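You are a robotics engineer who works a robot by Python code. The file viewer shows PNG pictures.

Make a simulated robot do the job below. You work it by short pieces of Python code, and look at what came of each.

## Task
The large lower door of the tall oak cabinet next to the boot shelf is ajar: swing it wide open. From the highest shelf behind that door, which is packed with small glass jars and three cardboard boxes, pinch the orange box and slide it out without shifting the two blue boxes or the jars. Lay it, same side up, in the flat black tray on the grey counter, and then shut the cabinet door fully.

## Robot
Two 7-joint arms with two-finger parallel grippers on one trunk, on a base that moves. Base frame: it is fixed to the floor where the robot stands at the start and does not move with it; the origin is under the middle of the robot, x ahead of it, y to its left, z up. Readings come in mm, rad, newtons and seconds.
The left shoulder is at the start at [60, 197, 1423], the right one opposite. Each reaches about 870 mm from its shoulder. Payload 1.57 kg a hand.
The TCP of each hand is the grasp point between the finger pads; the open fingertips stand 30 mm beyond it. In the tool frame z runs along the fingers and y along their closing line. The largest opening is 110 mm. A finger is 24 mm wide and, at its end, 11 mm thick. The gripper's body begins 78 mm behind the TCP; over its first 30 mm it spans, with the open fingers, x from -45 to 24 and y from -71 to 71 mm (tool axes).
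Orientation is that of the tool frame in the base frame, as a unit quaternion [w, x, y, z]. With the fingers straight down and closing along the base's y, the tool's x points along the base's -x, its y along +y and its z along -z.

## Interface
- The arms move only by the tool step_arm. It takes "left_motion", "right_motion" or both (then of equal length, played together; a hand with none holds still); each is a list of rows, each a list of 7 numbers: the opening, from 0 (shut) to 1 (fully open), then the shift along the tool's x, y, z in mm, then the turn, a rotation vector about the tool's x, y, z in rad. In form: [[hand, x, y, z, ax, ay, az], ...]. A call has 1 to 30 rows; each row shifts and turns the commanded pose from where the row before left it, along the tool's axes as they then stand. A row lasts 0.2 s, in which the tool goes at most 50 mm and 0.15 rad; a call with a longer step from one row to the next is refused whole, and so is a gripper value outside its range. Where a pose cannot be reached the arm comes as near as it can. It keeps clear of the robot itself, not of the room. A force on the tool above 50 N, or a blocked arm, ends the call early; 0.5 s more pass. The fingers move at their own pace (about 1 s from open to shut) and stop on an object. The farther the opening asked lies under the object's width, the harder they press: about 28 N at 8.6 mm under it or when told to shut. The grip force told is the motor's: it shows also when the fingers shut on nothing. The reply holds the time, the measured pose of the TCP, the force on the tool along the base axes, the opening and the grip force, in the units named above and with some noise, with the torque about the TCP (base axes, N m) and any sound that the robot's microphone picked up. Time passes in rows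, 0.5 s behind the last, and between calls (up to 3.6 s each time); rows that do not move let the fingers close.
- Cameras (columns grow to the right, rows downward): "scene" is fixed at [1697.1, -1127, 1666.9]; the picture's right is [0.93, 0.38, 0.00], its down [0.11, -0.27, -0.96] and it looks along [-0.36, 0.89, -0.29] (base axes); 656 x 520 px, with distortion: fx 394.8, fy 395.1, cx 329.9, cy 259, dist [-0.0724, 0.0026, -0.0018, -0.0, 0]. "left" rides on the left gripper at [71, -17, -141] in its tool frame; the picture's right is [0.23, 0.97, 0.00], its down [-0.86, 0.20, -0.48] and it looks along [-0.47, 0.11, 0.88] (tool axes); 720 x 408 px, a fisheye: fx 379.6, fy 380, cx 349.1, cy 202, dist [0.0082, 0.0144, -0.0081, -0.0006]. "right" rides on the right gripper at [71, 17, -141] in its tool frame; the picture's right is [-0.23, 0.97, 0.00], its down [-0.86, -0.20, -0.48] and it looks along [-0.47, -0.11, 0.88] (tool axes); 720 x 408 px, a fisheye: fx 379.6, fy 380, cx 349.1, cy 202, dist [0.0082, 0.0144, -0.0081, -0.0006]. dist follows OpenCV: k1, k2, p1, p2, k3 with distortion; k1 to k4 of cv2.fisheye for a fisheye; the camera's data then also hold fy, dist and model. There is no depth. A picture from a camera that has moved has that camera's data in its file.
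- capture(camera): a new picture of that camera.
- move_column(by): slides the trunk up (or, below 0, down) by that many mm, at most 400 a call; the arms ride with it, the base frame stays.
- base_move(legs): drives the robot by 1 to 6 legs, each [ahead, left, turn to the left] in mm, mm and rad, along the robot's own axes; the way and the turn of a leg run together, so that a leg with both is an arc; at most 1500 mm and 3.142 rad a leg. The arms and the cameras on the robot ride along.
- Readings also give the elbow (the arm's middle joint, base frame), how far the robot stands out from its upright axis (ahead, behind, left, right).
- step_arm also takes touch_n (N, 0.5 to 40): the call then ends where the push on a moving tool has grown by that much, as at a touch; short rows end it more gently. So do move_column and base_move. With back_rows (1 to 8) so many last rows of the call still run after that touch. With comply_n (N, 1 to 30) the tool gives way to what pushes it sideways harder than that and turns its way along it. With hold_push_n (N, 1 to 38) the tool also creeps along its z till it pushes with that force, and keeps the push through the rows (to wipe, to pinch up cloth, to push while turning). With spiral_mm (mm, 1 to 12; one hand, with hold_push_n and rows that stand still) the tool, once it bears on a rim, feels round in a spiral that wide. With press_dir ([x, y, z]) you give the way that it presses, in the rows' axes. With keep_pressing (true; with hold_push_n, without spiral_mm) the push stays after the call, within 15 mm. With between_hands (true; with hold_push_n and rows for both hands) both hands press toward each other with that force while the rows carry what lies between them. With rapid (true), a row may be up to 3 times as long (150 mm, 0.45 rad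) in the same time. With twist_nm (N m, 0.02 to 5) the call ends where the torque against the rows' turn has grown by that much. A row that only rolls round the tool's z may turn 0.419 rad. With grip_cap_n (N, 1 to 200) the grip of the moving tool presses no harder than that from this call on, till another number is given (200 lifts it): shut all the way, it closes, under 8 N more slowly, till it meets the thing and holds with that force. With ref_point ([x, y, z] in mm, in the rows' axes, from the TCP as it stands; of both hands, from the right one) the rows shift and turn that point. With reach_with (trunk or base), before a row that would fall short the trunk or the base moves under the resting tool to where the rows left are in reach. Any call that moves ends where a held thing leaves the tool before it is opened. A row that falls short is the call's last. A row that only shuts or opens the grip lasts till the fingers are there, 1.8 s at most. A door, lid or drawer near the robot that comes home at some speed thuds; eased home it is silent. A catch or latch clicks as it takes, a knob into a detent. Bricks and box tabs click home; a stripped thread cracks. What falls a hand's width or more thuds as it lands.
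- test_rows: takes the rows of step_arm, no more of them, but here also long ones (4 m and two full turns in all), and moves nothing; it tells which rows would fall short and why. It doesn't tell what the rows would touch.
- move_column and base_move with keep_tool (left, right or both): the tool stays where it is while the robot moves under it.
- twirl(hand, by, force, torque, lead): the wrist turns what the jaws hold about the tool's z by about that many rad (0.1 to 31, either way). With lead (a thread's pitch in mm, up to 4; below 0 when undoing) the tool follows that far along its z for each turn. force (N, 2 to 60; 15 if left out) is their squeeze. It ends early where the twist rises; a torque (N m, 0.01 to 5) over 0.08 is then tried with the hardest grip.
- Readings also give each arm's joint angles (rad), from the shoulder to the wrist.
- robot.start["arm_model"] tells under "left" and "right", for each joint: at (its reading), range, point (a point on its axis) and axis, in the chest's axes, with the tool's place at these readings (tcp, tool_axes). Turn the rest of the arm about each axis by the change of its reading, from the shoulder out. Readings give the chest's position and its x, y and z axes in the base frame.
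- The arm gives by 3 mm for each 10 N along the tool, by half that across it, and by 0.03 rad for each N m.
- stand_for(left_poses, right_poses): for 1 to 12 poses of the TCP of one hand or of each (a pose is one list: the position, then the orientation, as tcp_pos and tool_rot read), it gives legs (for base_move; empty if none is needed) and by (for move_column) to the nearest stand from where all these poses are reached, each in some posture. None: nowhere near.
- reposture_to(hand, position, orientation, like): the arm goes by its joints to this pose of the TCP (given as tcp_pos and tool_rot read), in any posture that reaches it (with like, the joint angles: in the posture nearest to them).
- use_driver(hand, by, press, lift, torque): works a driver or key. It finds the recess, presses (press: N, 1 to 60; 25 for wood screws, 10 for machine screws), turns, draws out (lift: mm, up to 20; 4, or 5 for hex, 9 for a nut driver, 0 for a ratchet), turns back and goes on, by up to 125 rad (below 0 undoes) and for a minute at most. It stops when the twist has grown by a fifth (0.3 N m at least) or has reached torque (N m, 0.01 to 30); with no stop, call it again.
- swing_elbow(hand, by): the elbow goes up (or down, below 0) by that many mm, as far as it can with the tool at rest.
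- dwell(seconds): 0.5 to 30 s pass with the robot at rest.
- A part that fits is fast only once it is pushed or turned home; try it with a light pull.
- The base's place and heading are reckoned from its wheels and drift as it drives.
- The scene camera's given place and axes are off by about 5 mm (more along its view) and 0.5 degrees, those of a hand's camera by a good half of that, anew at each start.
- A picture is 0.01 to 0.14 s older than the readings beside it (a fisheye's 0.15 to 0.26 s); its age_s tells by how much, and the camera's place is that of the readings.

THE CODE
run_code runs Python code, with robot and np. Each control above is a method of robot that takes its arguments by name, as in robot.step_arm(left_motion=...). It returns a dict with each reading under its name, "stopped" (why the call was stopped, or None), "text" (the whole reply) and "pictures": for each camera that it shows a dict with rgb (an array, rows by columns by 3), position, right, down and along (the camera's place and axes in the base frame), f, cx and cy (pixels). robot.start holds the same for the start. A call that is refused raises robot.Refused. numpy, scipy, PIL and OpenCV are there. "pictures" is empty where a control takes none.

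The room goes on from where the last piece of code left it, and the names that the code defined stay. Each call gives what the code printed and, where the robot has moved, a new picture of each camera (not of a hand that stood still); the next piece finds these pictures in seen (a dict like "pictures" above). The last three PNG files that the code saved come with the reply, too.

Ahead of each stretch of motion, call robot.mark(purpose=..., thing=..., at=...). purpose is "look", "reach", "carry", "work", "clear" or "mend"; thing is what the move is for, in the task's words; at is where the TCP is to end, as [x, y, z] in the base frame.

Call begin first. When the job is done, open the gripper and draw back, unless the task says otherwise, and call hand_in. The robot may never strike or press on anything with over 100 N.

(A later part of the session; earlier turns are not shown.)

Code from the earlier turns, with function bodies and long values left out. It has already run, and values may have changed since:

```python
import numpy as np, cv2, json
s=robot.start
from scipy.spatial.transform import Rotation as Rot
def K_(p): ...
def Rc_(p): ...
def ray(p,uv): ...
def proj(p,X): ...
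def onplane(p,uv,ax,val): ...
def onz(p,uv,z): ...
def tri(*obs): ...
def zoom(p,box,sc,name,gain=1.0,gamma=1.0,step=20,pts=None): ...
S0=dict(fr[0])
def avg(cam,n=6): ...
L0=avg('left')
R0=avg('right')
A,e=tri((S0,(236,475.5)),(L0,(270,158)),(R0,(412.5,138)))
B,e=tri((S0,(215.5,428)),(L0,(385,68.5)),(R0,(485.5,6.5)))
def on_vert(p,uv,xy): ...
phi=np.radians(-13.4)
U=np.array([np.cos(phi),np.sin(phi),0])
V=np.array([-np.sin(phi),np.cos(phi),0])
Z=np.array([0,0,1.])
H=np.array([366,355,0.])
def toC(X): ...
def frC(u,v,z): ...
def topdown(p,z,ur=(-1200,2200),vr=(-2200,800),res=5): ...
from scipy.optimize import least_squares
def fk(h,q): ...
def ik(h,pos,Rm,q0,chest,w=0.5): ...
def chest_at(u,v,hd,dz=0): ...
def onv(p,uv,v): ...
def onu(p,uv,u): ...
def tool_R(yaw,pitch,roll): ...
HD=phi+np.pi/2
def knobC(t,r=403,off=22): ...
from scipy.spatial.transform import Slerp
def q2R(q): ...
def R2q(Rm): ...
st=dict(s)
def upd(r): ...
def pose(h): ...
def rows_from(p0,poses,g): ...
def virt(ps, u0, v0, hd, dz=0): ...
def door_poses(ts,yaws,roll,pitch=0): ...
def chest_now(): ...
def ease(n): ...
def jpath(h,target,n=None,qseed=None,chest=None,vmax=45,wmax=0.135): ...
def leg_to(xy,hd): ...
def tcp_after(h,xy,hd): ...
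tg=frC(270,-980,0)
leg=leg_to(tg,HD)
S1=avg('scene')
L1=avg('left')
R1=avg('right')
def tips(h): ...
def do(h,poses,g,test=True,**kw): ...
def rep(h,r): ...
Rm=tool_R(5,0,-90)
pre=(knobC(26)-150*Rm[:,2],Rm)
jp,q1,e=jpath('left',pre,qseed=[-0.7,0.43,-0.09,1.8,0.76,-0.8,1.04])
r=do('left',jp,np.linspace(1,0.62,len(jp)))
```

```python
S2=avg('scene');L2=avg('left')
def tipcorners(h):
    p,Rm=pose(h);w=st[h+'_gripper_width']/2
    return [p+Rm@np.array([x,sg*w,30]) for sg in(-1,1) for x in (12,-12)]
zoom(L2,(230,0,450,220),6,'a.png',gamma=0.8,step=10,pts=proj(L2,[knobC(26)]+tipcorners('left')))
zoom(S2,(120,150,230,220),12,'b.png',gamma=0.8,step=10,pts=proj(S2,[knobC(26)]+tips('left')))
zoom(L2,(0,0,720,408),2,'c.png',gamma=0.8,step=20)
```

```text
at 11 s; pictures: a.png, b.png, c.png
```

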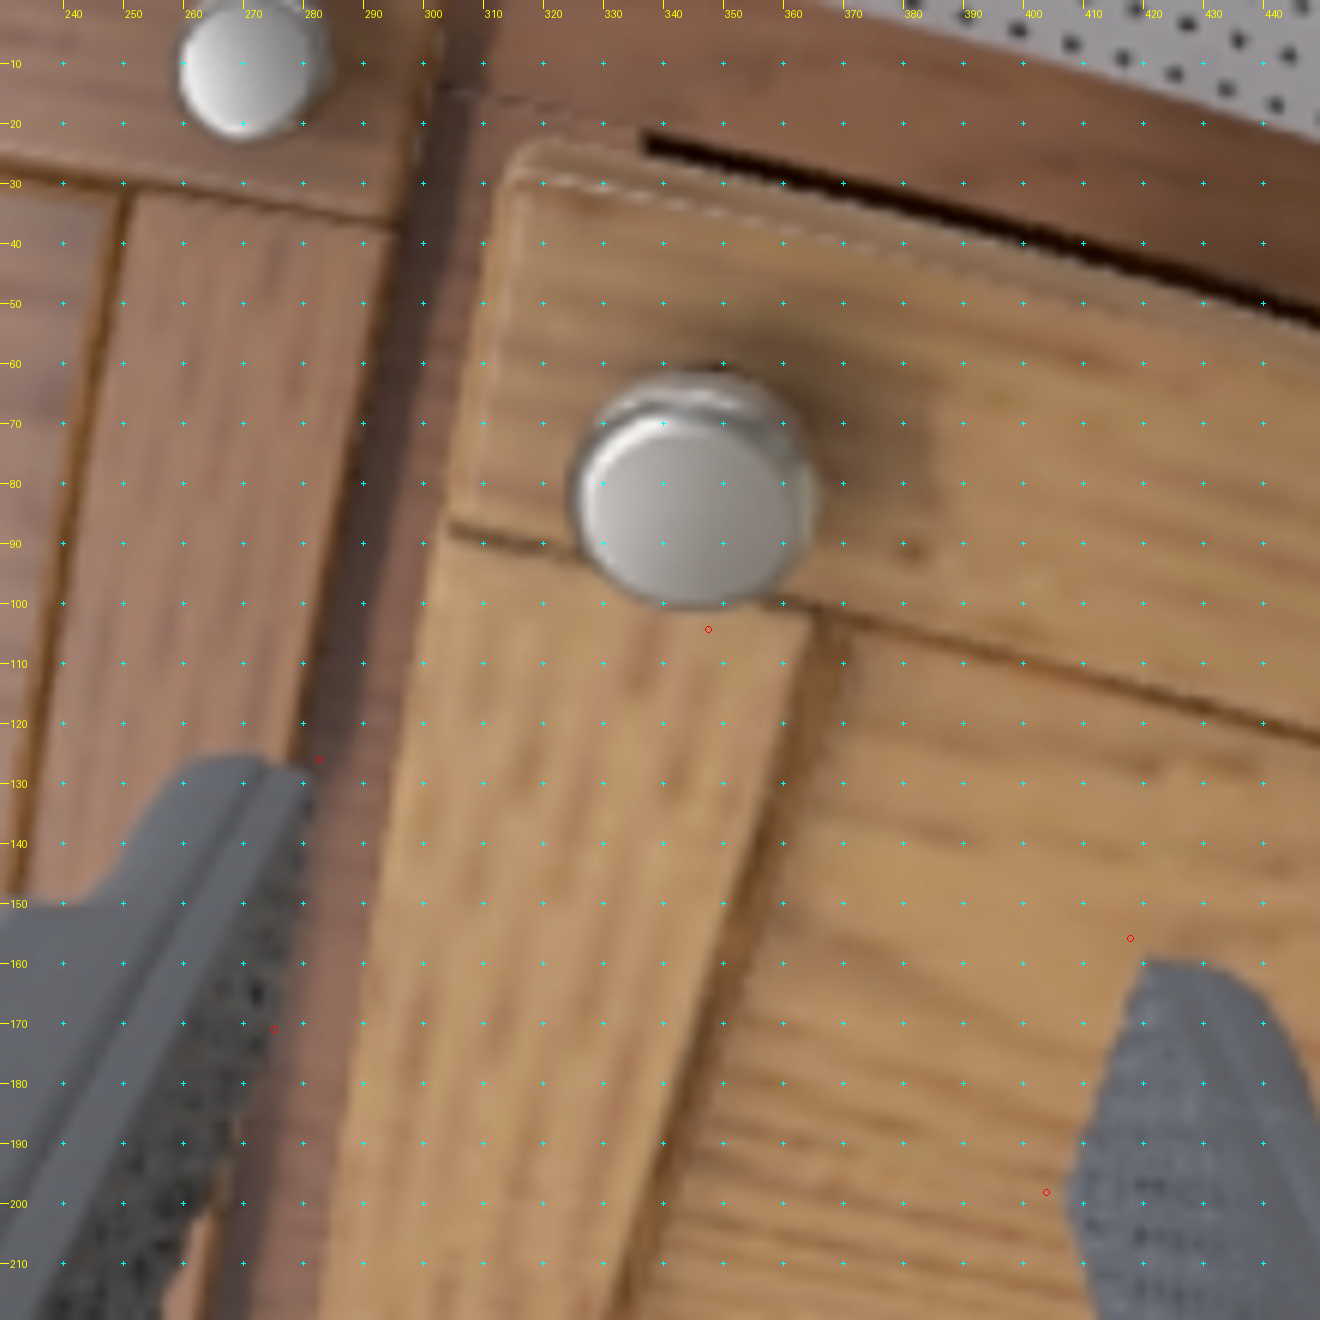

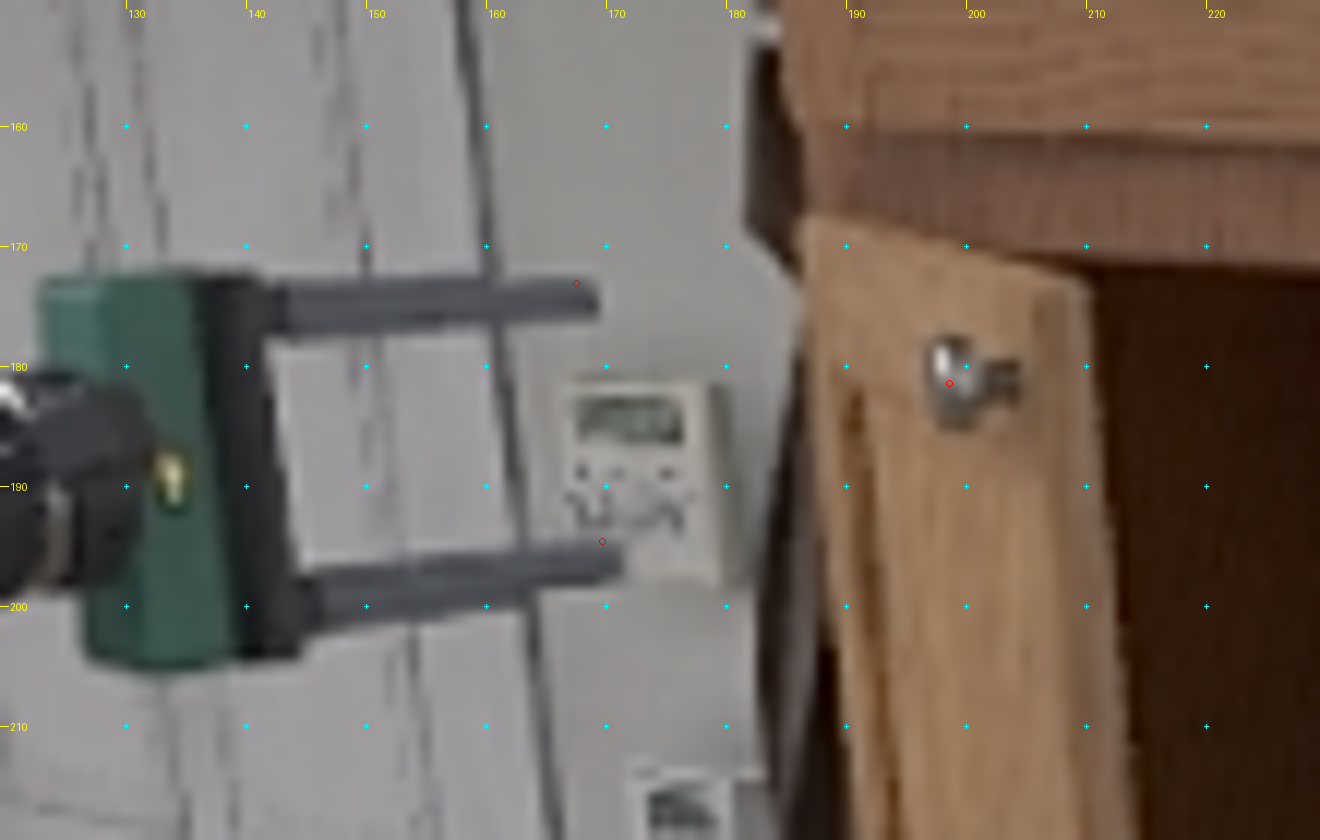

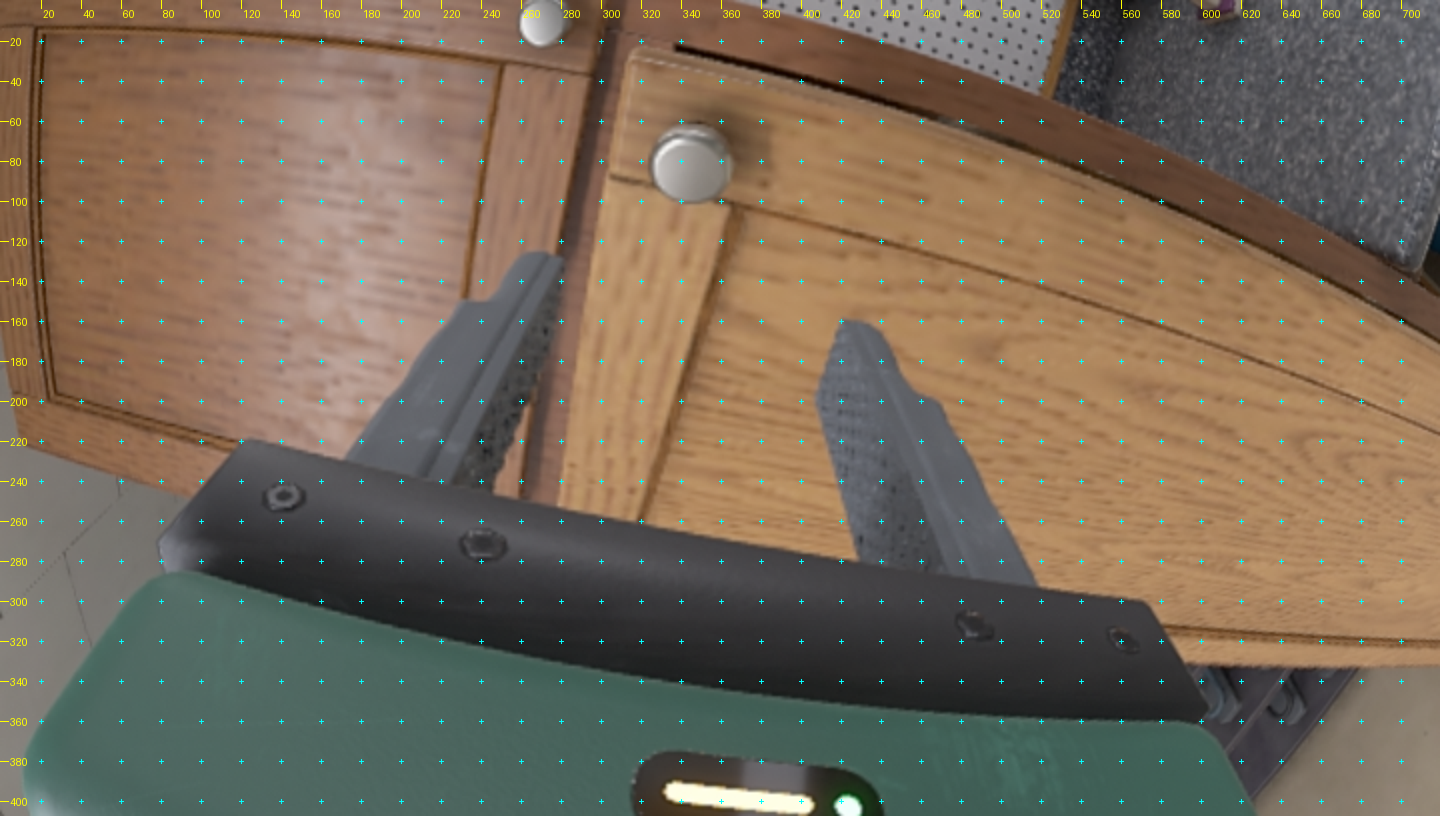

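```python
PR=dict(hx=(366,30),hy=(355,30),phi=(-14.5,3),th0=(25,5),Wd=(432,15),zb=(100,30),zt=(1555,20),kr=(29,4),kz=(1524,15),ko=(23,3),zub=(1588,20),zut=(2100,30),kuz=(1620,20),au=(0,4),av=(5,7),ou=(13,5),oz=(1542,15),dt=(20,2))
for c,(a,b) in dict(scene=(5,0.5),left=(2,0.3),right=(2,0.3)).items():
    for i in range(3): PR[f'{c}t{i}']=(0,a*(1.6 if i==2 else 1)); PR[f'{c}r{i}']=(0,b)
EP={0:np.zeros(3)}
def add_epoch(k):
    EP[k]=np.array([*st['robot x, y, heading'][:2],0]); PR[f'e{k}x']=(0,20);PR[f'e{k}y']=(0,20);PR[f'e{k}a']=(0,2)
add_epoch(1)
def drift(P,k):
    if k==0: return np.eye(3),np.zeros(3)
    a=np.radians(P[f'e{k}a']);Rz=np.array([[np.cos(a),-np.sin(a),0],[np.sin(a),np.cos(a),0],[0,0,1]]); return Rz,EP[k]-Rz@EP[k]+[P[f'e{k}x'],P[f'e{k}y'],0]
def camfix(P,p,c,k=0):
    Rc=Rc_(p); pos=p['position']+Rc@[P[f'{c}t{i}'] for i in range(3)]; Rc=Rc@Rot.from_rotvec(np.radians([P[f'{c}r{i}'] for i in range(3)])).as_matrix()
    if c!='scene': Rz,t=drift(P,k); pos=Rz@pos+t;Rc=Rz@Rc
    q=dict(p);q.update(position=pos,right=Rc[:,0],down=Rc[:,1],along=Rc[:,2]);return q
def cab(P,u,v,z):
    a=np.radians(P['phi']);return np.array([P['hx']+u*np.cos(a)-v*np.sin(a),P['hy']+u*np.sin(a)+v*np.cos(a),z])
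def door(P,u,v,z,th=None):
    t=np.radians(P['th0'] if th is None else th);du,dv=u-P['au'],v-P['av']
    return cab(P,P['au']+du*np.cos(t)+dv*np.sin(t),P['av']-du*np.sin(t)+dv*np.cos(t),z)
def odo(P,k,X): Rz,t=drift(P,k); return Rz@X+t
def toodo(P,k,X): Rz,t=drift(P,k); return Rz.T@(X-t)
OB=[]
def ob(p,c,k,f,uv,sg=1.,vert=False): OB.append((p,c,k,f,np.array(uv,float),sg,vert))
fb=lambda P:door(P,P['Wd'],2,P['zb']);hb=lambda P:door(P,0,2,P['zb']);ft=lambda P:door(P,P['Wd'],2,P['zt']);ht=lambda P:door(P,0,2,P['zt'])
kh=lambda P:door(P,P['Wd']-P['kr'],-P['ko'],P['kz']);kb=lambda P:door(P,P['Wd']-P['kr'],0,P['kz']);ku=lambda P:cab(P,P['Wd']-P['kr'],-P['ko'],P['kuz'])
otr=lambda P:cab(P,P['Wd']-P['ou'],P['dt'],P['oz']);utl=lambda P:cab(P,0,2,P['zut'])
for f,uv,sg in [(fb,(235.8,475.8),1),(hb,(215.5,428),2),(ft,(207.8,172.5),1),(ht,(186.3,167.3),.7),(kh,(198.9,181.2),.3),(kb,(203.8,181),.5),(ku,(239.5,153.4),.4),(otr,(249.3,173),.7),(utl,(176,40),1),
   (lambda P:cab(P,0,2,P['zub']),(185.5,160),1),(lambda P:cab(P,P['Wd'],2,P['zub']),(249.3,161.7),1),(lambda P:cab(P,P['Wd'],2,P['zut']),(243.5,22),1)]: ob(S0,'scene',0,f,uv,sg)
ob(L0,'left',0,fb,(270,158),1.5);ob(L0,'left',0,hb,(385,68.5),1.5);ob(R0,'right',0,fb,(412.5,138));ob(R0,'right',0,hb,(485.5,6.5))
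ob(L1,'left',1,fb,(219,186.5),1.5);ob(L1,'left',1,hb,(324,251));ob(R1,'right',1,fb,(362.5,182.5))
ob(L2,'left',1,kh,(345.3,81.3),.7);ob(L2,'left',1,ft,(314,26),2);ob(L2,'left',1,ku,(271.5,10),1);ob(L2,'left',1,utl,(11,221),1.5);ob(L2,'left',1,otr,(336,21),1)
for uv in [(620,331.5),(715,332)]: ob(L2,'left',1,hb,uv,1.5,True)
for uv in [(450,62),(718,174)]: ob(L2,'left',1,fb,uv,2.5,True)
def tips_from(p,q,w): return [np.array(p)+q2R(q)@np.array([0,sg*(w/2+5),30]) for sg in(-1,1)]
def add_tips(S,k,T,uvs,sg=.6):
    pj=proj(S,T)
    for uv in uvs:
        X=T[int(np.argmin(np.linalg.norm(pj-uv,axis=1)))]; ob(S,'scene',0,lambda P,X=X:odo(P,k,X),uv,sg)
add_tips(S1,1,tips_from([268.6,-326.2,1000.5],[-0.001,-0.604,0.797,0.003],110)+tips_from([546.7,-328.4,1001.5],[-0.001,-0.603,0.797,0.001],110),[(54.9,334.2),(66.4,344),(103.6,348.7),(119.2,360)])
add_tips(S2,1,tips('left'),[(168.5,174.3),(170.4,196)])
def resid(P,o):
    p,c,k,f,uv,sg,vert=o;q=camfix(P,p,c,k);X=f(P)
    if vert is not False:
        dirv=Z if vert is True else vert(P)
        o_,d=ray(q,uv);n=np.cross(X-o_,dirv);return np.array([d@n/np.linalg.norm(n)*p['f'],0])
    return proj(q,X)[0]-uv
def fit(verbose=True,start=None):
    ks=list(PR);m=np.array([PR[k][0] for k in ks],float);sd=np.array([PR[k][1] for k in ks],float)
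    def F(x):
        P=dict(zip(ks,m+sd*x));return np.r_[np.concatenate([resid(P,o)/o[5] for o in OB]),x]
    x0=np.array([((start or {}).get(k,m[i])-m[i])/sd[i] for i,k in enumerate(ks)])
    r=least_squares(F,x0,loss='soft_l1',f_scale=2,diff_step=None,max_nfev=25);P=dict(zip(ks,m+sd*r.x));sg=np.sqrt(np.diag(np.linalg.inv(r.jac.T@r.jac)))*sd
    if verbose:
        print(', '.join(f'{k} {P[k]:.1f}±{e:.1f}' for k,e in zip(ks,sg)));print([tuple(np.round(resid(P,o),1).tolist()) for o in OB])
    return P
P=fit()
print('knob odo C',toC(toodo(P,1,kh(P))),'hinge',toC(toodo(P,1,cab(P,P['au'],P['av'],0))))
q=camfix(P,L2,'left',1);print('knob diam',np.linalg.norm(kh(P)-q['position'])*np.arccos(ray(q,(324,81))[1]@ray(q,(366.3,83))[1]))
```

```text
hx 357.4±3.6, hy 340.1±4.5, phi -13.3±0.5, th0 25.1±0.4, Wd 429.5±3.3, zb 111.1±6.8, zt 1561.4±1.8, kr 26.5±1.5, kz 1529.4±1.3, ko 22.5±1.7, zub 1594.1±3.3, zut 2104.8±3.5, kuz 1627.0±1.7, au -0.1±3.6, av 2.2±4.1, ou 22.3±2.1, oz 1551.0±1.9, dt 19.9±1.8, scenet0 -2.0±4.7, scener0 0.1±0.1, scenet1 -3.1±4.3, scener1 -0.4±0.2, scenet2 1.1±5.2, scener2 0.0±0.1, leftt0 0.1±1.5, leftr0 0.2±0.2, leftt1 0.7±1.8, leftr1 -0.3±0.2, leftt2 0.5±2.6, leftr2 0.2±0.2, rightt0 -0.0±1.9, rightr0 -0.1±0.2, rightt1 0.1±1.9, rightr1 0.0±0.2, rightt2 0.1±3.1, rightr2 -0.1±0.3, e1x -3.7±5.1, e1y 1.6±3.3, e1a 1.3±0.3
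[(0.2, 1.2), (-1.1, -2.9), (-1.6, 0.3), (-0.0, -0.2), (-0.1, 0.0), (1.0, -0.1), (0.1, 0.1), (-0.0, -0.8), (-0.2, 0.9), (0.1, -0.1), (-0.1, 0.1), (-0.8, 0.2), (-0.4, 2.8), (0.8, 0.2), (-0.3, -0.4), (-0.2, -0.1), (-5.8, -4.2), (1.0, -0.2), (0.5, 0.6), (0.0, 0.0), (-0.2, 2.0), (-0.2, 0.4), (-1.4, -1.3), (0.6, -0.3), (-0.7, 0.0), (-0.4, 0.0), (-0.3, 0.0), (0.2, 0.0), (-0.2, 0.0), (0.0, -0.1), (-0.0, -0.1), (0.0, -0.2), (-0.3, 0.2), (0.0, -0.2)]
knob odo C [ 371.321 -209.556 1529.386] hinge [20.729 -9.117  0.   ]
knob diam 31.438451775501676
at 11 s; pictures: none, as the robot has not moved
```

```python
def setC(P,k):
    global H,U,V,phi,HD
    H=toodo(P,k,cab(P,0,0,0));U=toodo(P,k,cab(P,1,0,0))-H;V=np.cross(Z,U);phi=np.arctan2(U[1],U[0]);HD=phi+np.pi/2
setC(P,1); EPO=1
def knobC(t): return toodo(P,EPO,door(P,P['Wd']-P['kr'],-P['ko'],P['kz'],t))
def yaw_of(t): return np.interp(t,[0,25,105],[-12,-2,42])
def dpose(t,back=17):
    Rm=tool_R(yaw_of(t),0,-90); return knobC(t)-back*Rm[:,2],Rm
def lin(a,b,n,e=True):
    sl=Slerp([0,1],Rot.from_matrix([a[1],b[1]])); return [(a[0]+t*(b[0]-a[0]),sl(min(t,1)).as_matrix()) for t in (ease(n) if e else np.arange(1,n+1)/n)]
t0=P['th0']
path=lin(pose('left'),dpose(t0),7)
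print(robot.test_rows(left_motion=rows_from(pose('left'),path+[dpose(t) for t in np.linspace(t0,108,16)]+[dpose(108,70)],0.6))['text'])
robot.mark(purpose='reach',thing='knob of the large lower cabinet door',at=dpose(t0)[0].tolist())
r=do('left',path,0.55)
L3=avg('left');S3=avg('scene')
zoom(L3,(230,60,470,280),5,'a.png',gamma=0.8,step=10,pts=proj(camfix(P,L3,'left',1),[kh(P)]+[odo(P,1,X) for X in tipcorners('left')]))
zoom(S3,(150,150,230,220),12,'b.png',gamma=0.8,step=10)
```

```text
every row is in reach
stopped None {"left joints allow a turn about the tool's z of": [2.269, -3.665]}
t 13.3 C [ 352.931 -209.618 1530.5  ] F [0.5, -0.5, -0.2] T [-0.03, -0.01, 0.0] w 60.2 gf 0.0 q [-0.291, 0.808, 0.407, 1.206, 0.869, -0.838, 0.538] elbow [ 173.995 -684.44  1615.1  ] chest [406.0, -678.1, 1422.4]
at 13 s; pictures: scene, left, a.png, b.png
```

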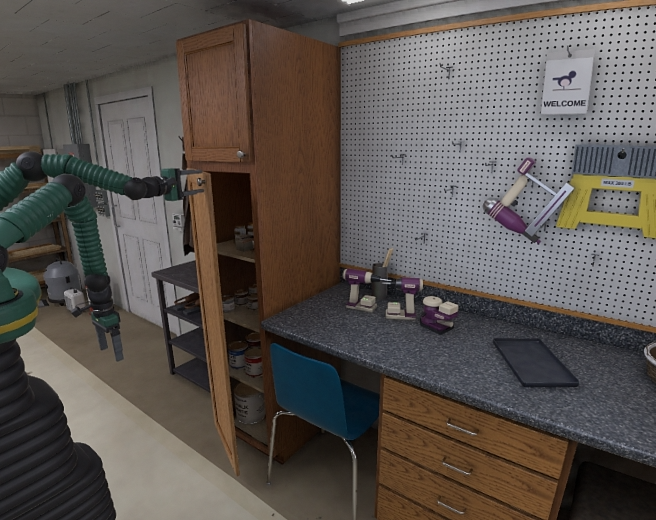

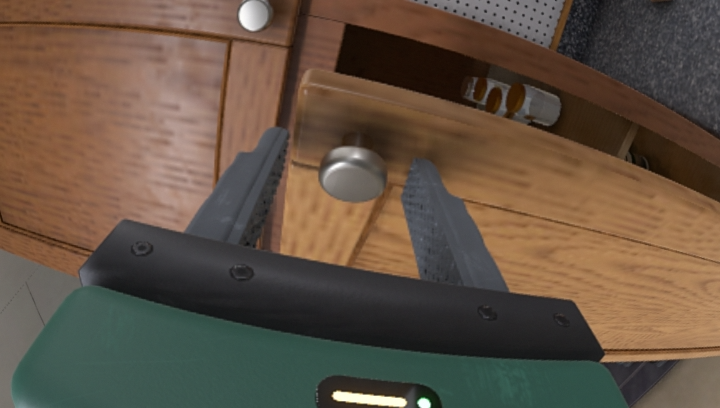

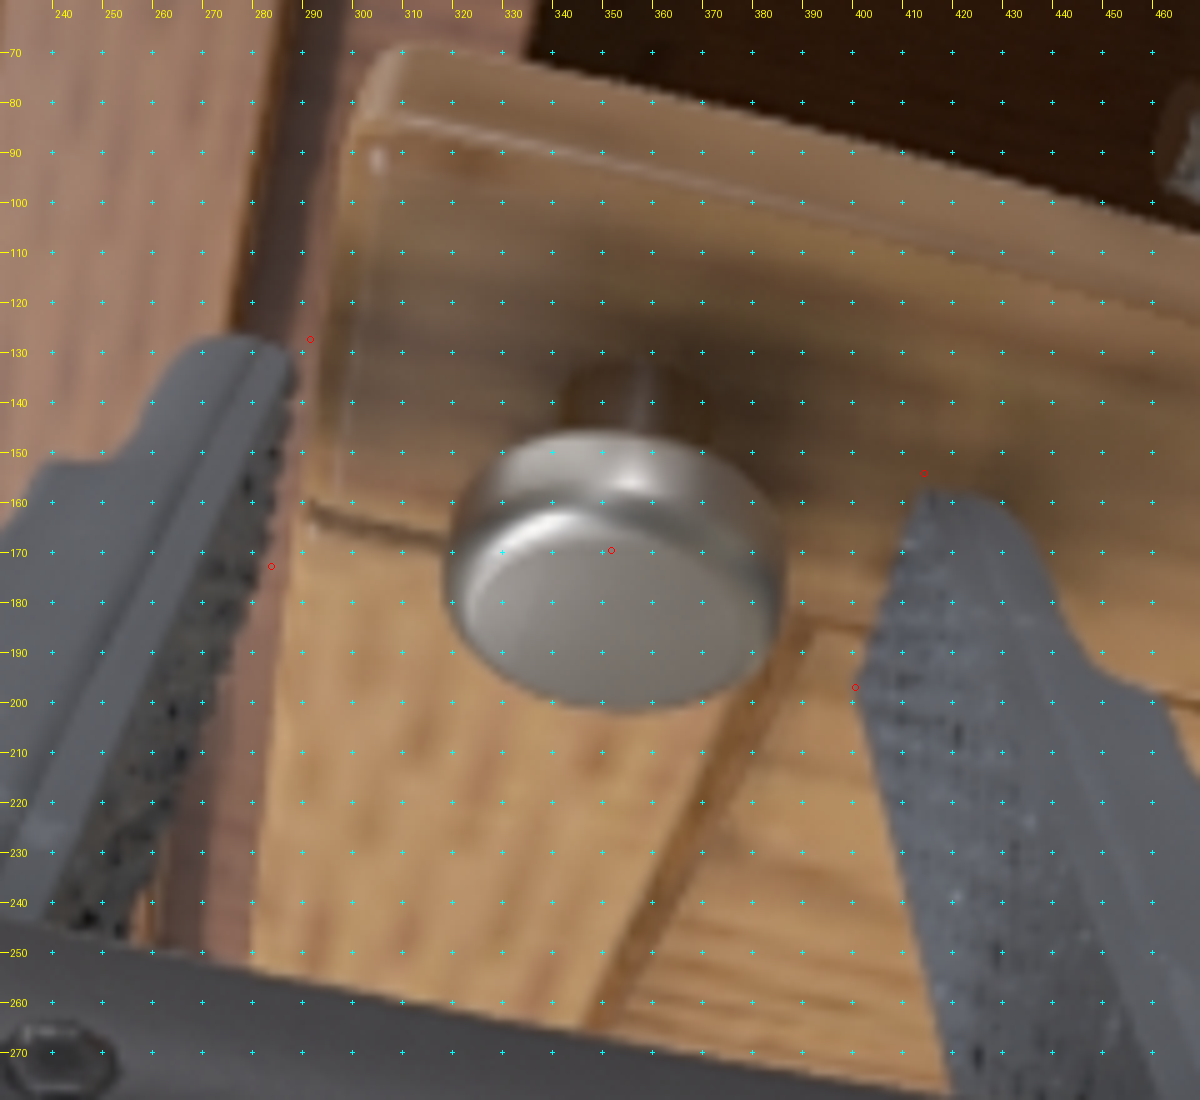

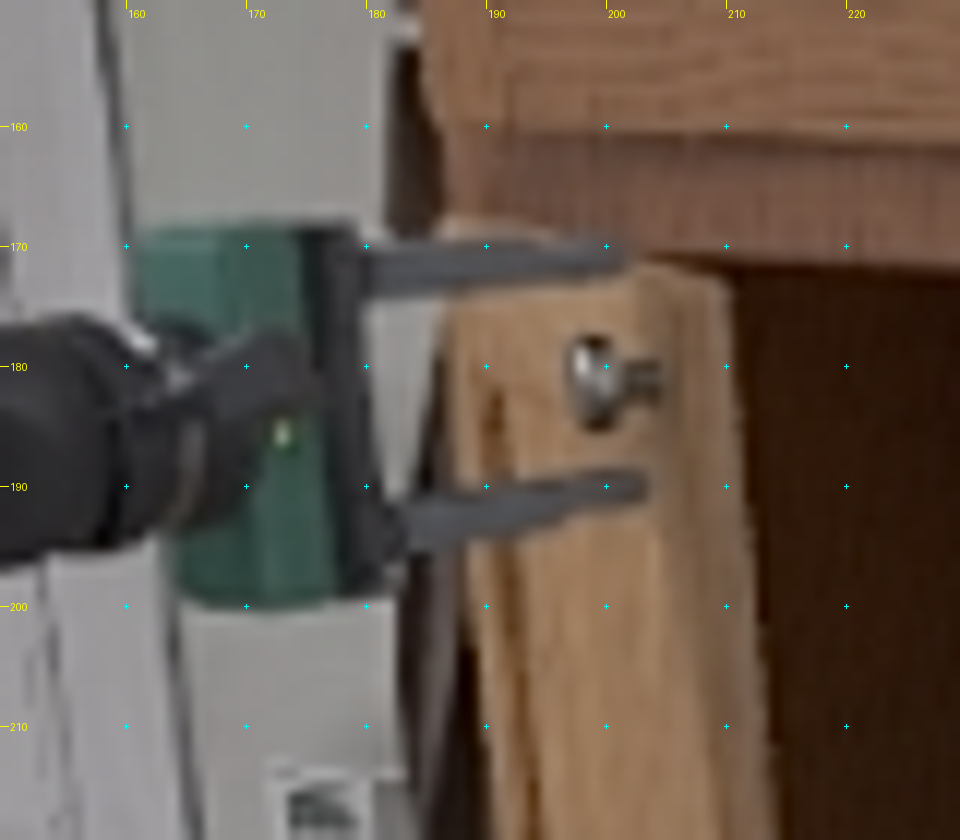

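```python
ob(L3,'left',1,kh,(352.7,174),.7)
P=fit(False,P);setC(P,1);t0=P['th0'];print(t0,toC(knobC(t0)))
robot.mark(purpose='work',thing='large lower door of the tall oak cabinet',at=dpose(105)[0].tolist())
p=dpose(t0)
r=do('left',[p]*4,0.0,grip_cap_n=22)
if 24<r['left_gripper_width']<36:
    tt=t0+(85-t0)*ease(24)
    r=do('left',[dpose(t) for t in tt],0.0,comply_n=10)
```

```text
25.218099556464892 [ 354.02  -192.492 1529.352]
stopped None {'left_mean force': [0.05, -0.12, -0.5], 'right_mean force': [-0.23, -0.07, 0.04], "left joints allow a turn about the tool's z of": [2.269, -3.665]}
t 15.0 C [ 354.957 -207.692 1526.8  ] F [0.1, -1.1, -5.1] T [0.03, -0.02, -0.05] w 31.7 gf 23.2 q [-0.293, 0.806, 0.412, 1.204, 0.888, -0.833, 0.522] elbow [ 167.634 -684.372 1614.4  ] chest [406.2, -676.0, 1422.4]
stopped None {"left joints allow a turn about the tool's z of": [5.236, -0.698]}
t 20.3 C [   0.516 -422.368 1527.4  ] F [-0.3, -3.7, -8.1] T [-0.28, 0.29, -0.09] w 31.7 gf 22.0 q [0.744, 0.202, 0.112, 2.135, -1.285, -1.244, 2.33] elbow [  18.71  -840.221 1720.8  ] chest [402.2, -676.8, 1423.1]
at 20 s; pictures: scene, left
```

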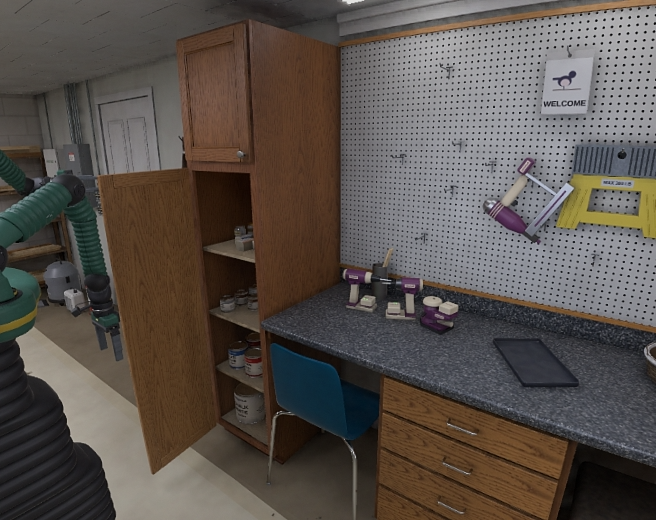

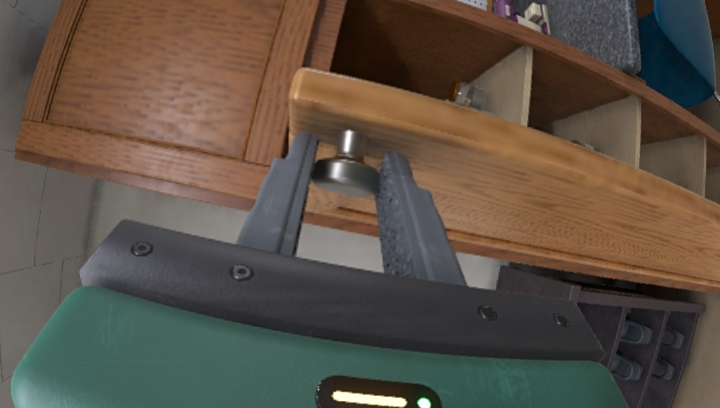

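```python
S4=avg('scene');L4=avg('left')
def yaw_now(h): z=pose(h)[1][:,2]; return np.degrees(np.arctan2(z@U,z@V))
p,Rm=pose('left'); kn=p+17*Rm[:,2]; print(toC(kn),toC(knobC(85)),yaw_now('left'),Rm[2])
off=kn-knobC(85); off[2]-=0.7; y0=yaw_now('left')
path=[]
for f in np.arange(1,11)/10:
    R_=Rot.from_euler('z',-np.radians(f*(26-y0))).as_matrix()@Rm
    path.append((knobC(85+20*f)+Rot.from_euler('z',-np.radians(20*f)).apply(off)-17*R_[:,2],R_))
r=do('left',path,0.0,touch_n=8)
```

```text
[   9.118 -407.706 1527.218] [  11.342 -403.101 1529.352] 30.40019875641153 [ 0.007 -1.    -0.011]
stopped stopped in row 9 (left hand): the force on the tool changed by as much as was asked; the commanded pose now lies on the row's line, as far along as the tool got {"left joints allow a turn about the tool's z of": [5.411, -0.524], 'stopped in row 9 (left hand)': "the force on the tool changed by as much as was asked; the commanded pose now lies on the row's line, as far along as the tool got"}
t 25.8 C [-111.6   -411.801 1526.1  ] F [0.2, -2.0, 0.2] T [-0.1, 0.1, -0.08] w 31.7 gf 23.0 q [0.846, 0.398, 0.014, 1.848, -1.405, -1.351, 2.452] elbow [ -31.833 -810.529 1695.6  ] chest [403.4, -679.7, 1423.1]
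at 26 s; pictures: scene, left
```

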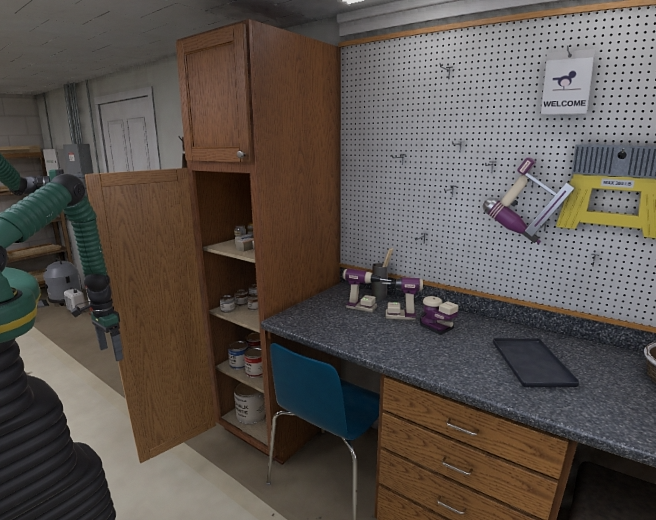

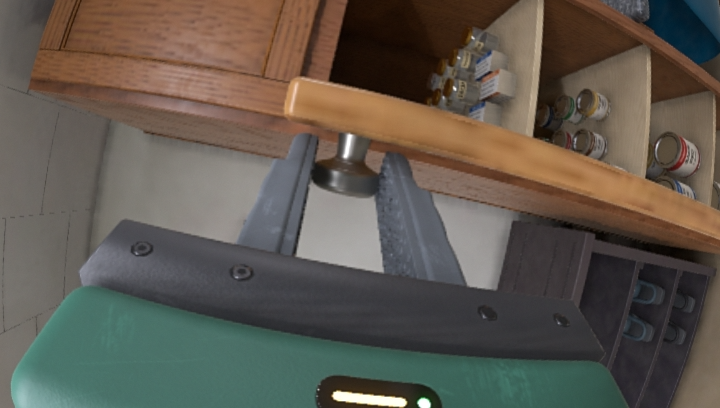

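```python
S5=avg('scene');L5=avg('left',12); door_hold=pose('left'); door_q=list(st['left_joint angles'])
def rect(p,target,f=1500,size=(1000,800),name=None,gamma=0.7,gain=1.0):
    o=np.array(p['position'],float);a=np.array(target)-o;a/=np.linalg.norm(a);rt=np.cross(a,Z);rt/=np.linalg.norm(rt);dn=np.cross(a,rt)
    w,h=size;xx,yy=np.meshgrid(np.arange(w)-w/2,np.arange(h)-h/2)
    X=o+f*a+xx.reshape(-1,1)*rt+yy.reshape(-1,1)*dn;uv=proj(p,X).astype(np.float32)
    im=cv2.remap(np.array(p['rgb'],np.float32),uv[:,0].reshape(h,w),uv[:,1].reshape(h,w),cv2.INTER_CUBIC).clip(0,255)
    q=dict(position=o,right=rt,down=dn,along=a,f=f,fy=f,cx=w/2,cy=h/2,dist=np.zeros(5),model='radial',rgb=im)
    if name: zoom(q,(0,0,w,h),1,name,gamma=gamma,gain=gain,step=50)
    return q
Q5=rect(camfix(P,L5,'left',1),cab(P,250,200,1220),f=2600,size=(1200,900),name='a.png')
zoom(S5,(195,205,275,275),14,'b.png',gamma=0.6,step=10)
zoom(S5,(70,150,230,480),4,'c.png',gamma=0.8,step=10,pts=proj(camfix(P,S5,'scene'),[door(P,u,v,z,102) for u in (0,P['Wd']) for v in (0,19) for z in (P['zb'],P['zt'])]))
```

```text
at 26 s; pictures: a.png, b.png, c.png
```

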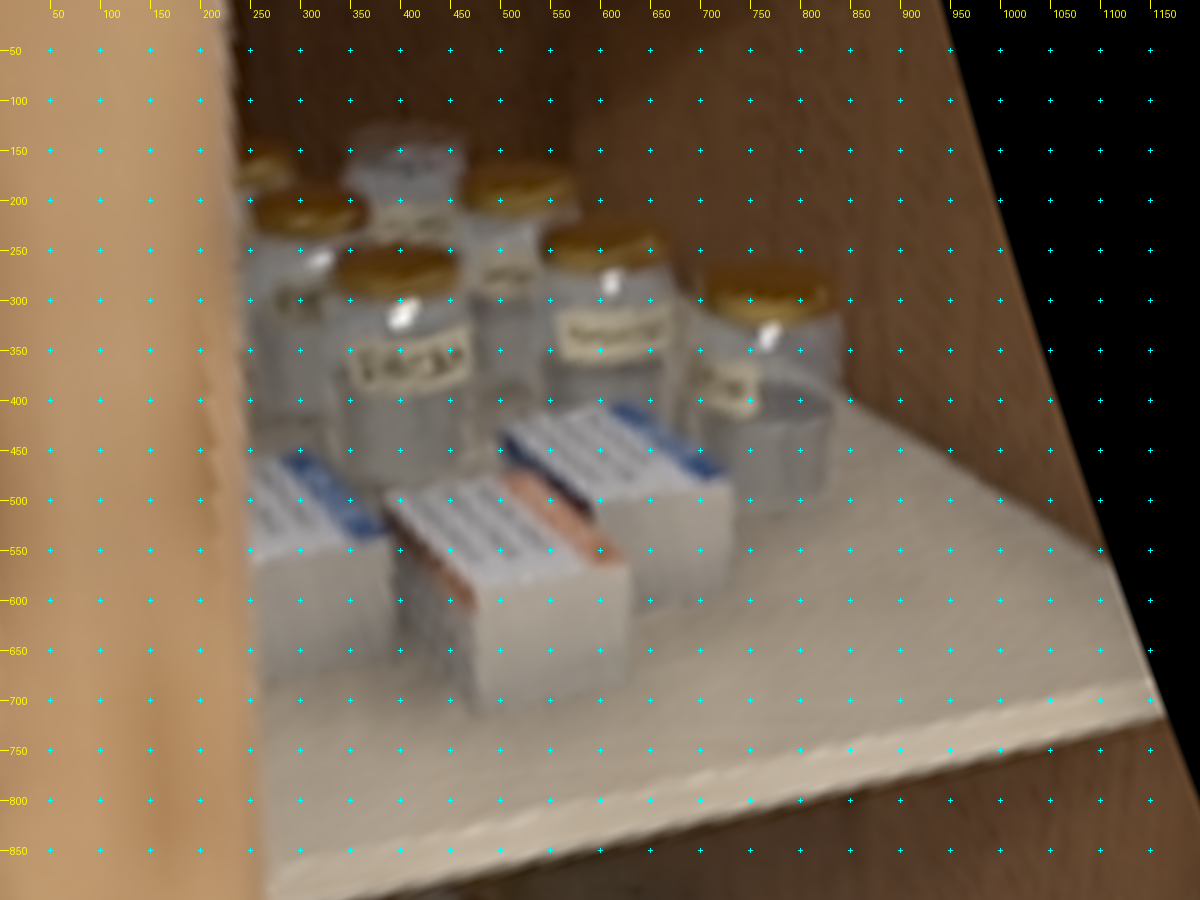

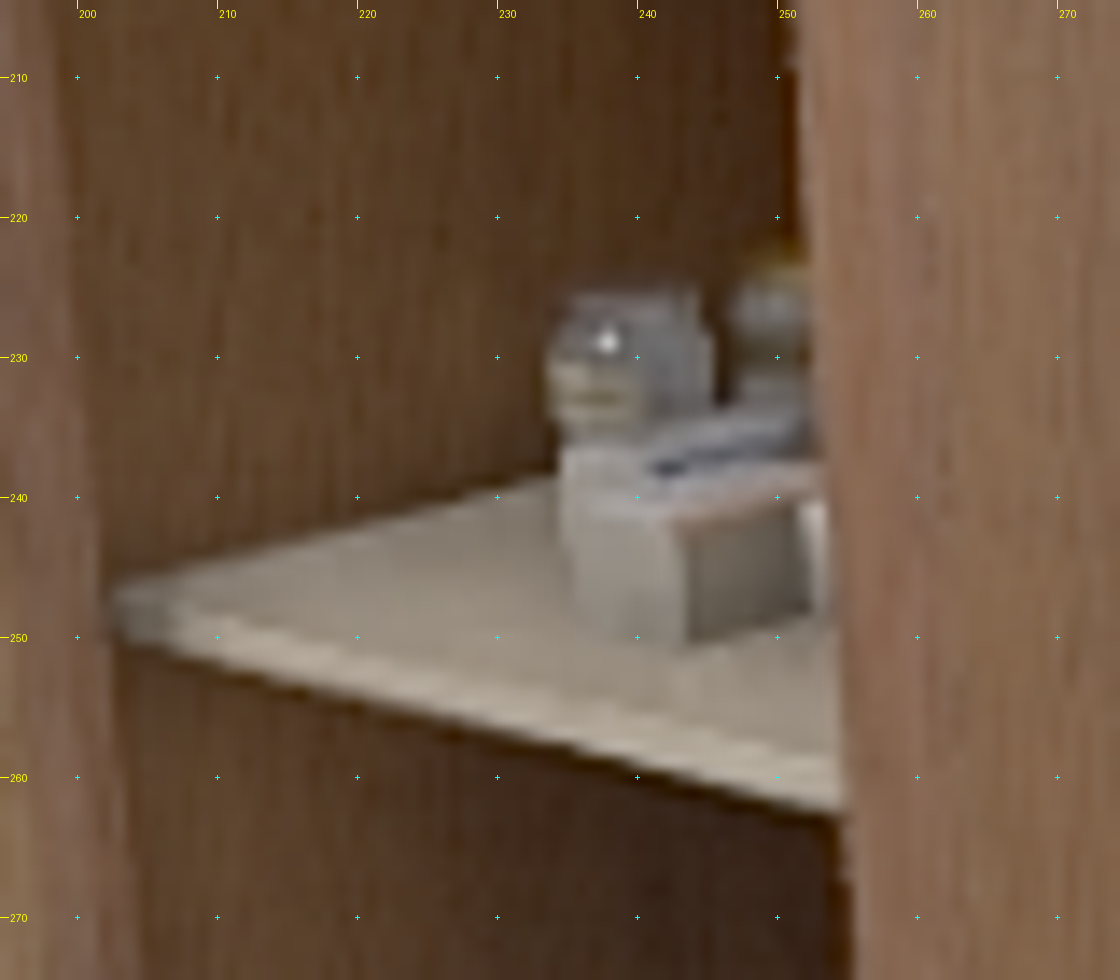

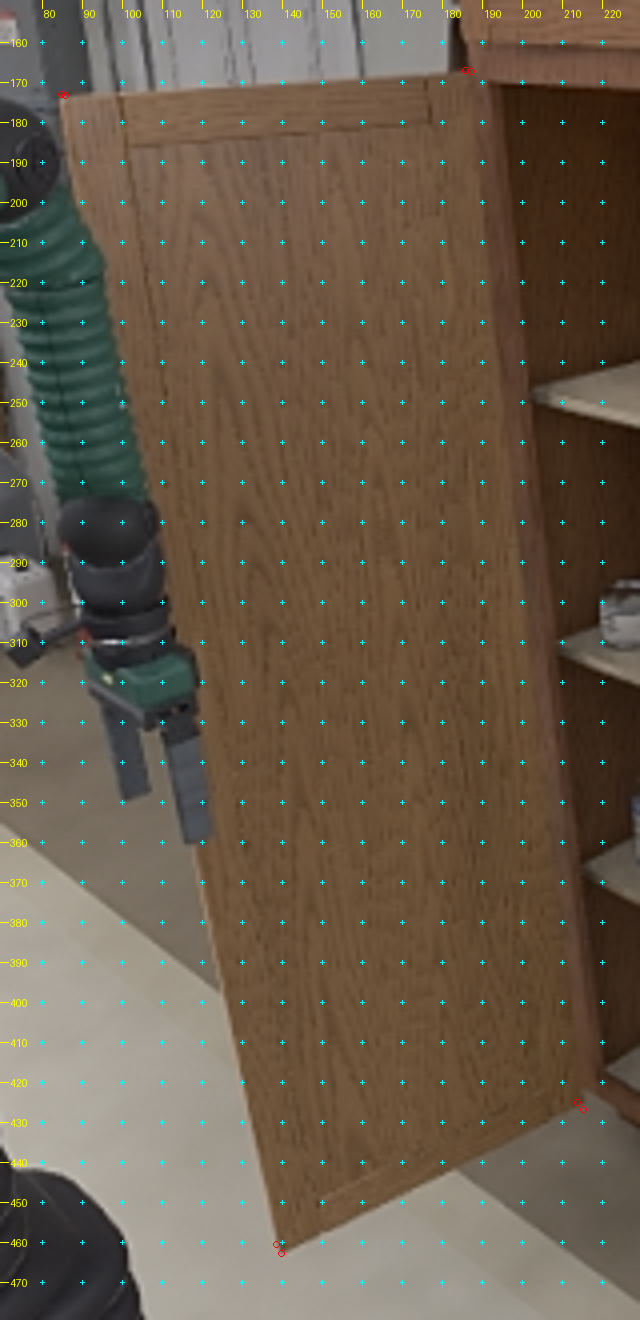

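```python
def incab(P,X):
    o=cab(P,0,0,0);u=cab(P,1,0,0)-o;v=cab(P,0,1,0)-o;return np.array([(X-o)@u,(X-o)@v,X[2]])
Sf=camfix(P,S5,'scene')
for nm,a,b in [('front top right',(627,563),(243,242.3)),('front bottom right',(628,682),(243.8,250.6)),('front top left',(475,587),(236.5,240.3)),('front bot left',(477,712),(237,248.5)),('left blue top right',(386,533),(241,238.3))]:
    X,e=tri((Q5,a),(Sf,b));print(nm,incab(P,X),e)
zt=1198
for zt in (1198,1203):
  for nm,a in [('o fl',(475,587)),('o fr',(627,563)),('o bl',(384,491)),('o br',(528,470)),('lb fr',(386,533)),('lb br',(303,453)),('rb fl',(592,500)),('rb fr',(730,476)),('rb bl',(502,427)),('rb br',(632,403))]:
    print(nm,incab(P,onz(Q5,a,zt)))
print([incab(P,onz(Q5,a,1160)) for a in [(275,865),(1140,678),(1100,550)]],[incab(P,onz(Sf,a,1160)) for a in [(202.5,247),(254,259.3),(234,238.5)]])
```

```text
front top right [ 223.856  124.006 1209.241] [2.1, 2.1]
front bottom right [ 224.604  124.643 1167.12 ] [1.3, 1.3]
front top left [ 172.338  128.196 1209.965] [1.1, 1.1]
front bot left [ 171.868  127.619 1167.525] [0.1, 0.1]
left blue top right [ 158.894  170.453 1212.222] [3.6, 3.6]
o fl [ 183.576  155.777 1198.   ]
o fr [ 237.337  152.196 1198.   ]
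o bl [ 186.991  248.003 1198.   ]
o br [ 242.057  244.765 1198.   ]
lb fr [ 173.643  211.222 1198.   ]
lb br [ 173.389  296.6   1198.   ]
rb fl [ 250.747  208.211 1198.   ]
rb fr [ 306.069  207.745 1198.   ]
rb bl [ 251.378  290.319 1198.   ]
rb br [ 308.147  293.242 1198.   ]
o fl [ 179.281  145.347 1203.   ]
o fr [ 232.267  141.818 1203.   ]
o bl [ 182.647  236.244 1203.   ]
o br [ 236.919  233.053 1203.   ]
lb fr [ 169.491  199.993 1203.   ]
lb br [ 169.24   284.141 1203.   ]
rb fl [ 245.484  197.026 1203.   ]
rb fr [ 300.009  196.567 1203.   ]
rb bl [ 246.105  277.95  1203.   ]
rb br [ 302.056  280.832 1203.   ]
[array([  85.698,   75.492, 1160.   ]), array([ 389.479,   69.205, 1160.   ]), array([ 442.207,  165.746, 1160.   ])] [array([ -16.932,   63.284, 1160.   ]), array([ 357.851,   63.454, 1160.   ]), array([ -26.56 ,  280.411, 1160.   ])]
at 26 s; pictures: none, as the robot has not moved
```

```python
from scipy.interpolate import CubicSpline, PchipInterpolator
def spl(W,n,easing=True):
    W=np.array(W,float);d=np.r_[0,np.cumsum(np.linalg.norm(np.diff(W,axis=0)*[1,1,1,3,3,3],axis=1))];cs=PchipInterpolator(d/d[-1],W)
    return [(frC(*w[:3]),tool_R(*w[3:])) for w in cs(ease(n) if easing else np.arange(1,n+1)/n)]
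def handpts(p,Rm,w=70):
    L=[(x,sg*y,z) for x in(-12,12) for sg in(-1,1) for y in(w/2,w/2+13) for z in(30,0,-40,-78)]+[(x,y,z) for x in(-45,0,24) for y in(-71,0,71) for z in(-78,-110,-140)]+[(x,y,z) for x in(60,95) for y in(-37,3) for z in(-128,-170)]
    return np.array(L)@Rm.T+p
def door_clear(p,Rm,th,w=70):
    o=toodo(P,EPO,door(P,0,0,0,th));a=toodo(P,EPO,door(P,1,0,0,th))-o;b=toodo(P,EPO,door(P,0,1,0,th))-o
    X=handpts(p,Rm,w)-o;c=np.c_[X@a,X@b,X[:,2]]
    return np.linalg.norm(np.maximum(0,np.maximum([0,0,100]-c,c-[P['Wd'],20,P['zt']])),axis=1).min()
c0=toC(pose('left')[0])
W=[[*c0,yaw_now('left'),0,-90],[-132,-478,1524,24,2,-90],[-50,-505,1420,14,22,-58],[65,-455,1300,4,40,-15],[106,-410,1255,0,45,0]]
path=spl(W,22)
q=np.array(st['left_joint angles'])
for p,Rm in path:
    q,e,pts=ik('left',p,Rm,q,chest_now());print(toC(p),round(door_clear(p,Rm,102)),q,round(e,1))
rw=np.array(rows_from(pose('left'),path,0.6));print(np.linalg.norm(rw[:,1:4],axis=1).max(),np.linalg.norm(rw[:,4:],axis=1).max())
print(robot.test_rows(left_motion=rw.tolist())['text'])
```

```text
[-118.425 -429.015 1525.988] 6 [ 0.865  0.3    0.001  1.967 -1.404 -1.373  2.412] 0.0
[-125.246 -449.356 1525.586] 14 [ 0.895  0.265 -0.022  2.013 -1.426 -1.4    2.406] 0.0
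[-130.452 -468.545 1524.829] 31 [ 0.921  0.228 -0.045  2.058 -1.45  -1.418  2.403] 0.0
[-131.857 -479.544 1523.556] 41 [ 0.932  0.194 -0.058  2.095 -1.462 -1.41   2.401] 0.0
[-127.681 -486.239 1517.227] 43 [ 0.93   0.156 -0.063  2.143 -1.471 -1.373  2.366] 0.0
[-117.867 -492.364 1504.056] 43 [ 0.92   0.109 -0.062  2.209 -1.478 -1.312  2.283] 0.0
[-103.261 -497.586 1485.217] 41 [ 0.903  0.059 -0.05   2.289 -1.478 -1.226  2.164] 0.0
[ -85.459 -501.602 1462.827] 40 [ 0.878  0.009 -0.026  2.371 -1.461 -1.122  2.021] 0.0
[ -66.683 -504.145 1439.786] 47 [ 0.846 -0.031  0.009  2.447 -1.421 -1.011  1.871] 0.0
[ -49.601 -504.999 1419.54 ] 56 [ 0.812 -0.059  0.052  2.507 -1.358 -0.907  1.731] 0.0
[ -33.76  -503.446 1401.823] 56 [ 0.775 -0.072  0.101  2.55  -1.272 -0.81   1.594] 0.0
[ -17.334 -499.256 1384.343] 56 [ 0.891 -0.066  0.314  2.566 -1.175 -0.719  1.463] 3.0
[  -0.735 -492.965 1367.255] 55 [ 1.481 -0.072  1.001  2.566 -1.064 -0.654  1.341] 5.8
[  15.625 -485.168 1350.708] 58 [ 1.89  -0.06   1.523  2.566 -0.896 -0.569  1.153] 4.8
[  31.361 -476.472 1334.843] 64 [ 2.037 -0.22   1.732  2.566 -0.82  -0.622  1.139] 0.6
[  46.129 -467.452 1319.799] 72 [ 2.075 -0.314  1.841  2.54  -0.756 -0.611  1.106] 0.0
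[  59.648 -458.619 1305.709] 83 [ 2.192 -0.314  2.042  2.505 -0.631 -0.534  0.956] 0.0
[  71.734 -449.798 1292.732] 87 [ 2.251 -0.314  2.177  2.47  -0.516 -0.453  0.822] 5.3
[  82.423 -439.3   1281.086] 89 [ 2.251 -0.314  2.238  2.437 -0.428 -0.372  0.72 ] 16.2
[  91.724 -428.429 1270.853] 93 [ 2.251 -0.314  2.284  2.405 -0.348 -0.305  0.623] 27.9
[  99.603 -418.401 1262.122] 99 [ 2.251 -0.314  2.317  2.38  -0.273 -0.254  0.53 ] 39.1
[ 106. -410. 1255.] 105 [ 2.251 -0.314  2.342  2.361 -0.204 -0.218  0.444] 48.9
29.831437986446044 0.14134267440234838
every row is in reach
at 26 s; pictures: scene
```

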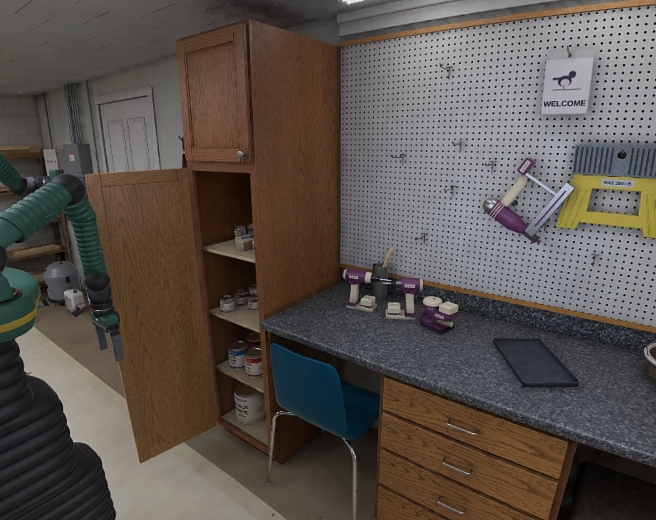

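```python
W=[[*c0,yaw_now('left'),0,-90],[-132,-474,1524,24,3,-90],[-50,-484,1430,12,28,-58],[60,-425,1305,3,42,-15],[106,-395,1255,0,45,0]]
path=spl(W,22)
q=np.array(st['left_joint angles']);mx=0
for p,Rm in path:
    q,e,pts=ik('left',p,Rm,q,chest_now());mx=max(mx,q[3])
cl=[round(door_clear(p,Rm,102)) for p,Rm in path];print(cl,mx,q)
rw=np.array(rows_from(pose('left'),path,0.6));print(np.linalg.norm(rw[:,4:],axis=1).max())
if min(cl[3:])>22 and mx<2.54:
    robot.mark(purpose='clear',thing='large lower door of the tall oak cabinet',at=path[-1][0].tolist())
    r=do('left',[pose('left')]*2+path,[0.55]*2+list(np.linspace(0.55,0.68,22)))
```

```text
[6, 14, 31, 36, 33, 30, 22, 18, 28, 40, 39, 37, 36, 40, 50, 60, 60, 65, 74, 85, 94, 102] 2.458818530954915 [-0.285  0.44  -0.194  2.216  0.162 -0.296 -0.013]
0.14569353566234267
at 26 s; pictures: none, as the robot has not moved
```

```python
W=[[*c0,yaw_now('left'),0,-90],[-132,-476,1524,24,3,-90],[-50,-495,1430,12,28,-58],[60,-430,1305,3,42,-15],[106,-395,1255,0,45,0]]
path=spl(W,23)
q=np.array(st['left_joint angles']);mx=0
for p,Rm in path:
    q,e,pts=ik('left',p,Rm,q,chest_now());mx=max(mx,q[3])
cl=[round(door_clear(p,Rm,102)) for p,Rm in path];print(cl,mx,q)
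if min(cl[3:])>22 and mx<2.54:
    robot.mark(purpose='clear',thing='large lower door of the tall oak cabinet',at=path[-1][0].tolist())
    r=do('left',[pose('left')]*2+path,[0.55]*2+list(np.linspace(0.55,0.68,23)))
```

```text
[6, 13, 29, 38, 38, 37, 32, 28, 32, 44, 50, 48, 45, 43, 46, 55, 65, 64, 69, 76, 86, 95, 102] 2.4895025438514082 [-0.245  0.437 -0.148  2.216  0.209 -0.299 -0.072]
stopped None {"left joints allow a turn about the tool's z of": [2.269, -5.411]}
t 32.6 C [ 109.238 -391.051 1257.1  ] F [0.1, -0.2, 0.4] T [-0.02, 0.04, 0.04] w 75.7 gf 0.0 q [-0.241, 0.476, -0.199, 2.173, 0.009, -0.284, 0.122] elbow [ 118.793 -748.337 1686.2  ] chest [404.8, -677.6, 1422.7]
at 33 s; pictures: scene, left
```

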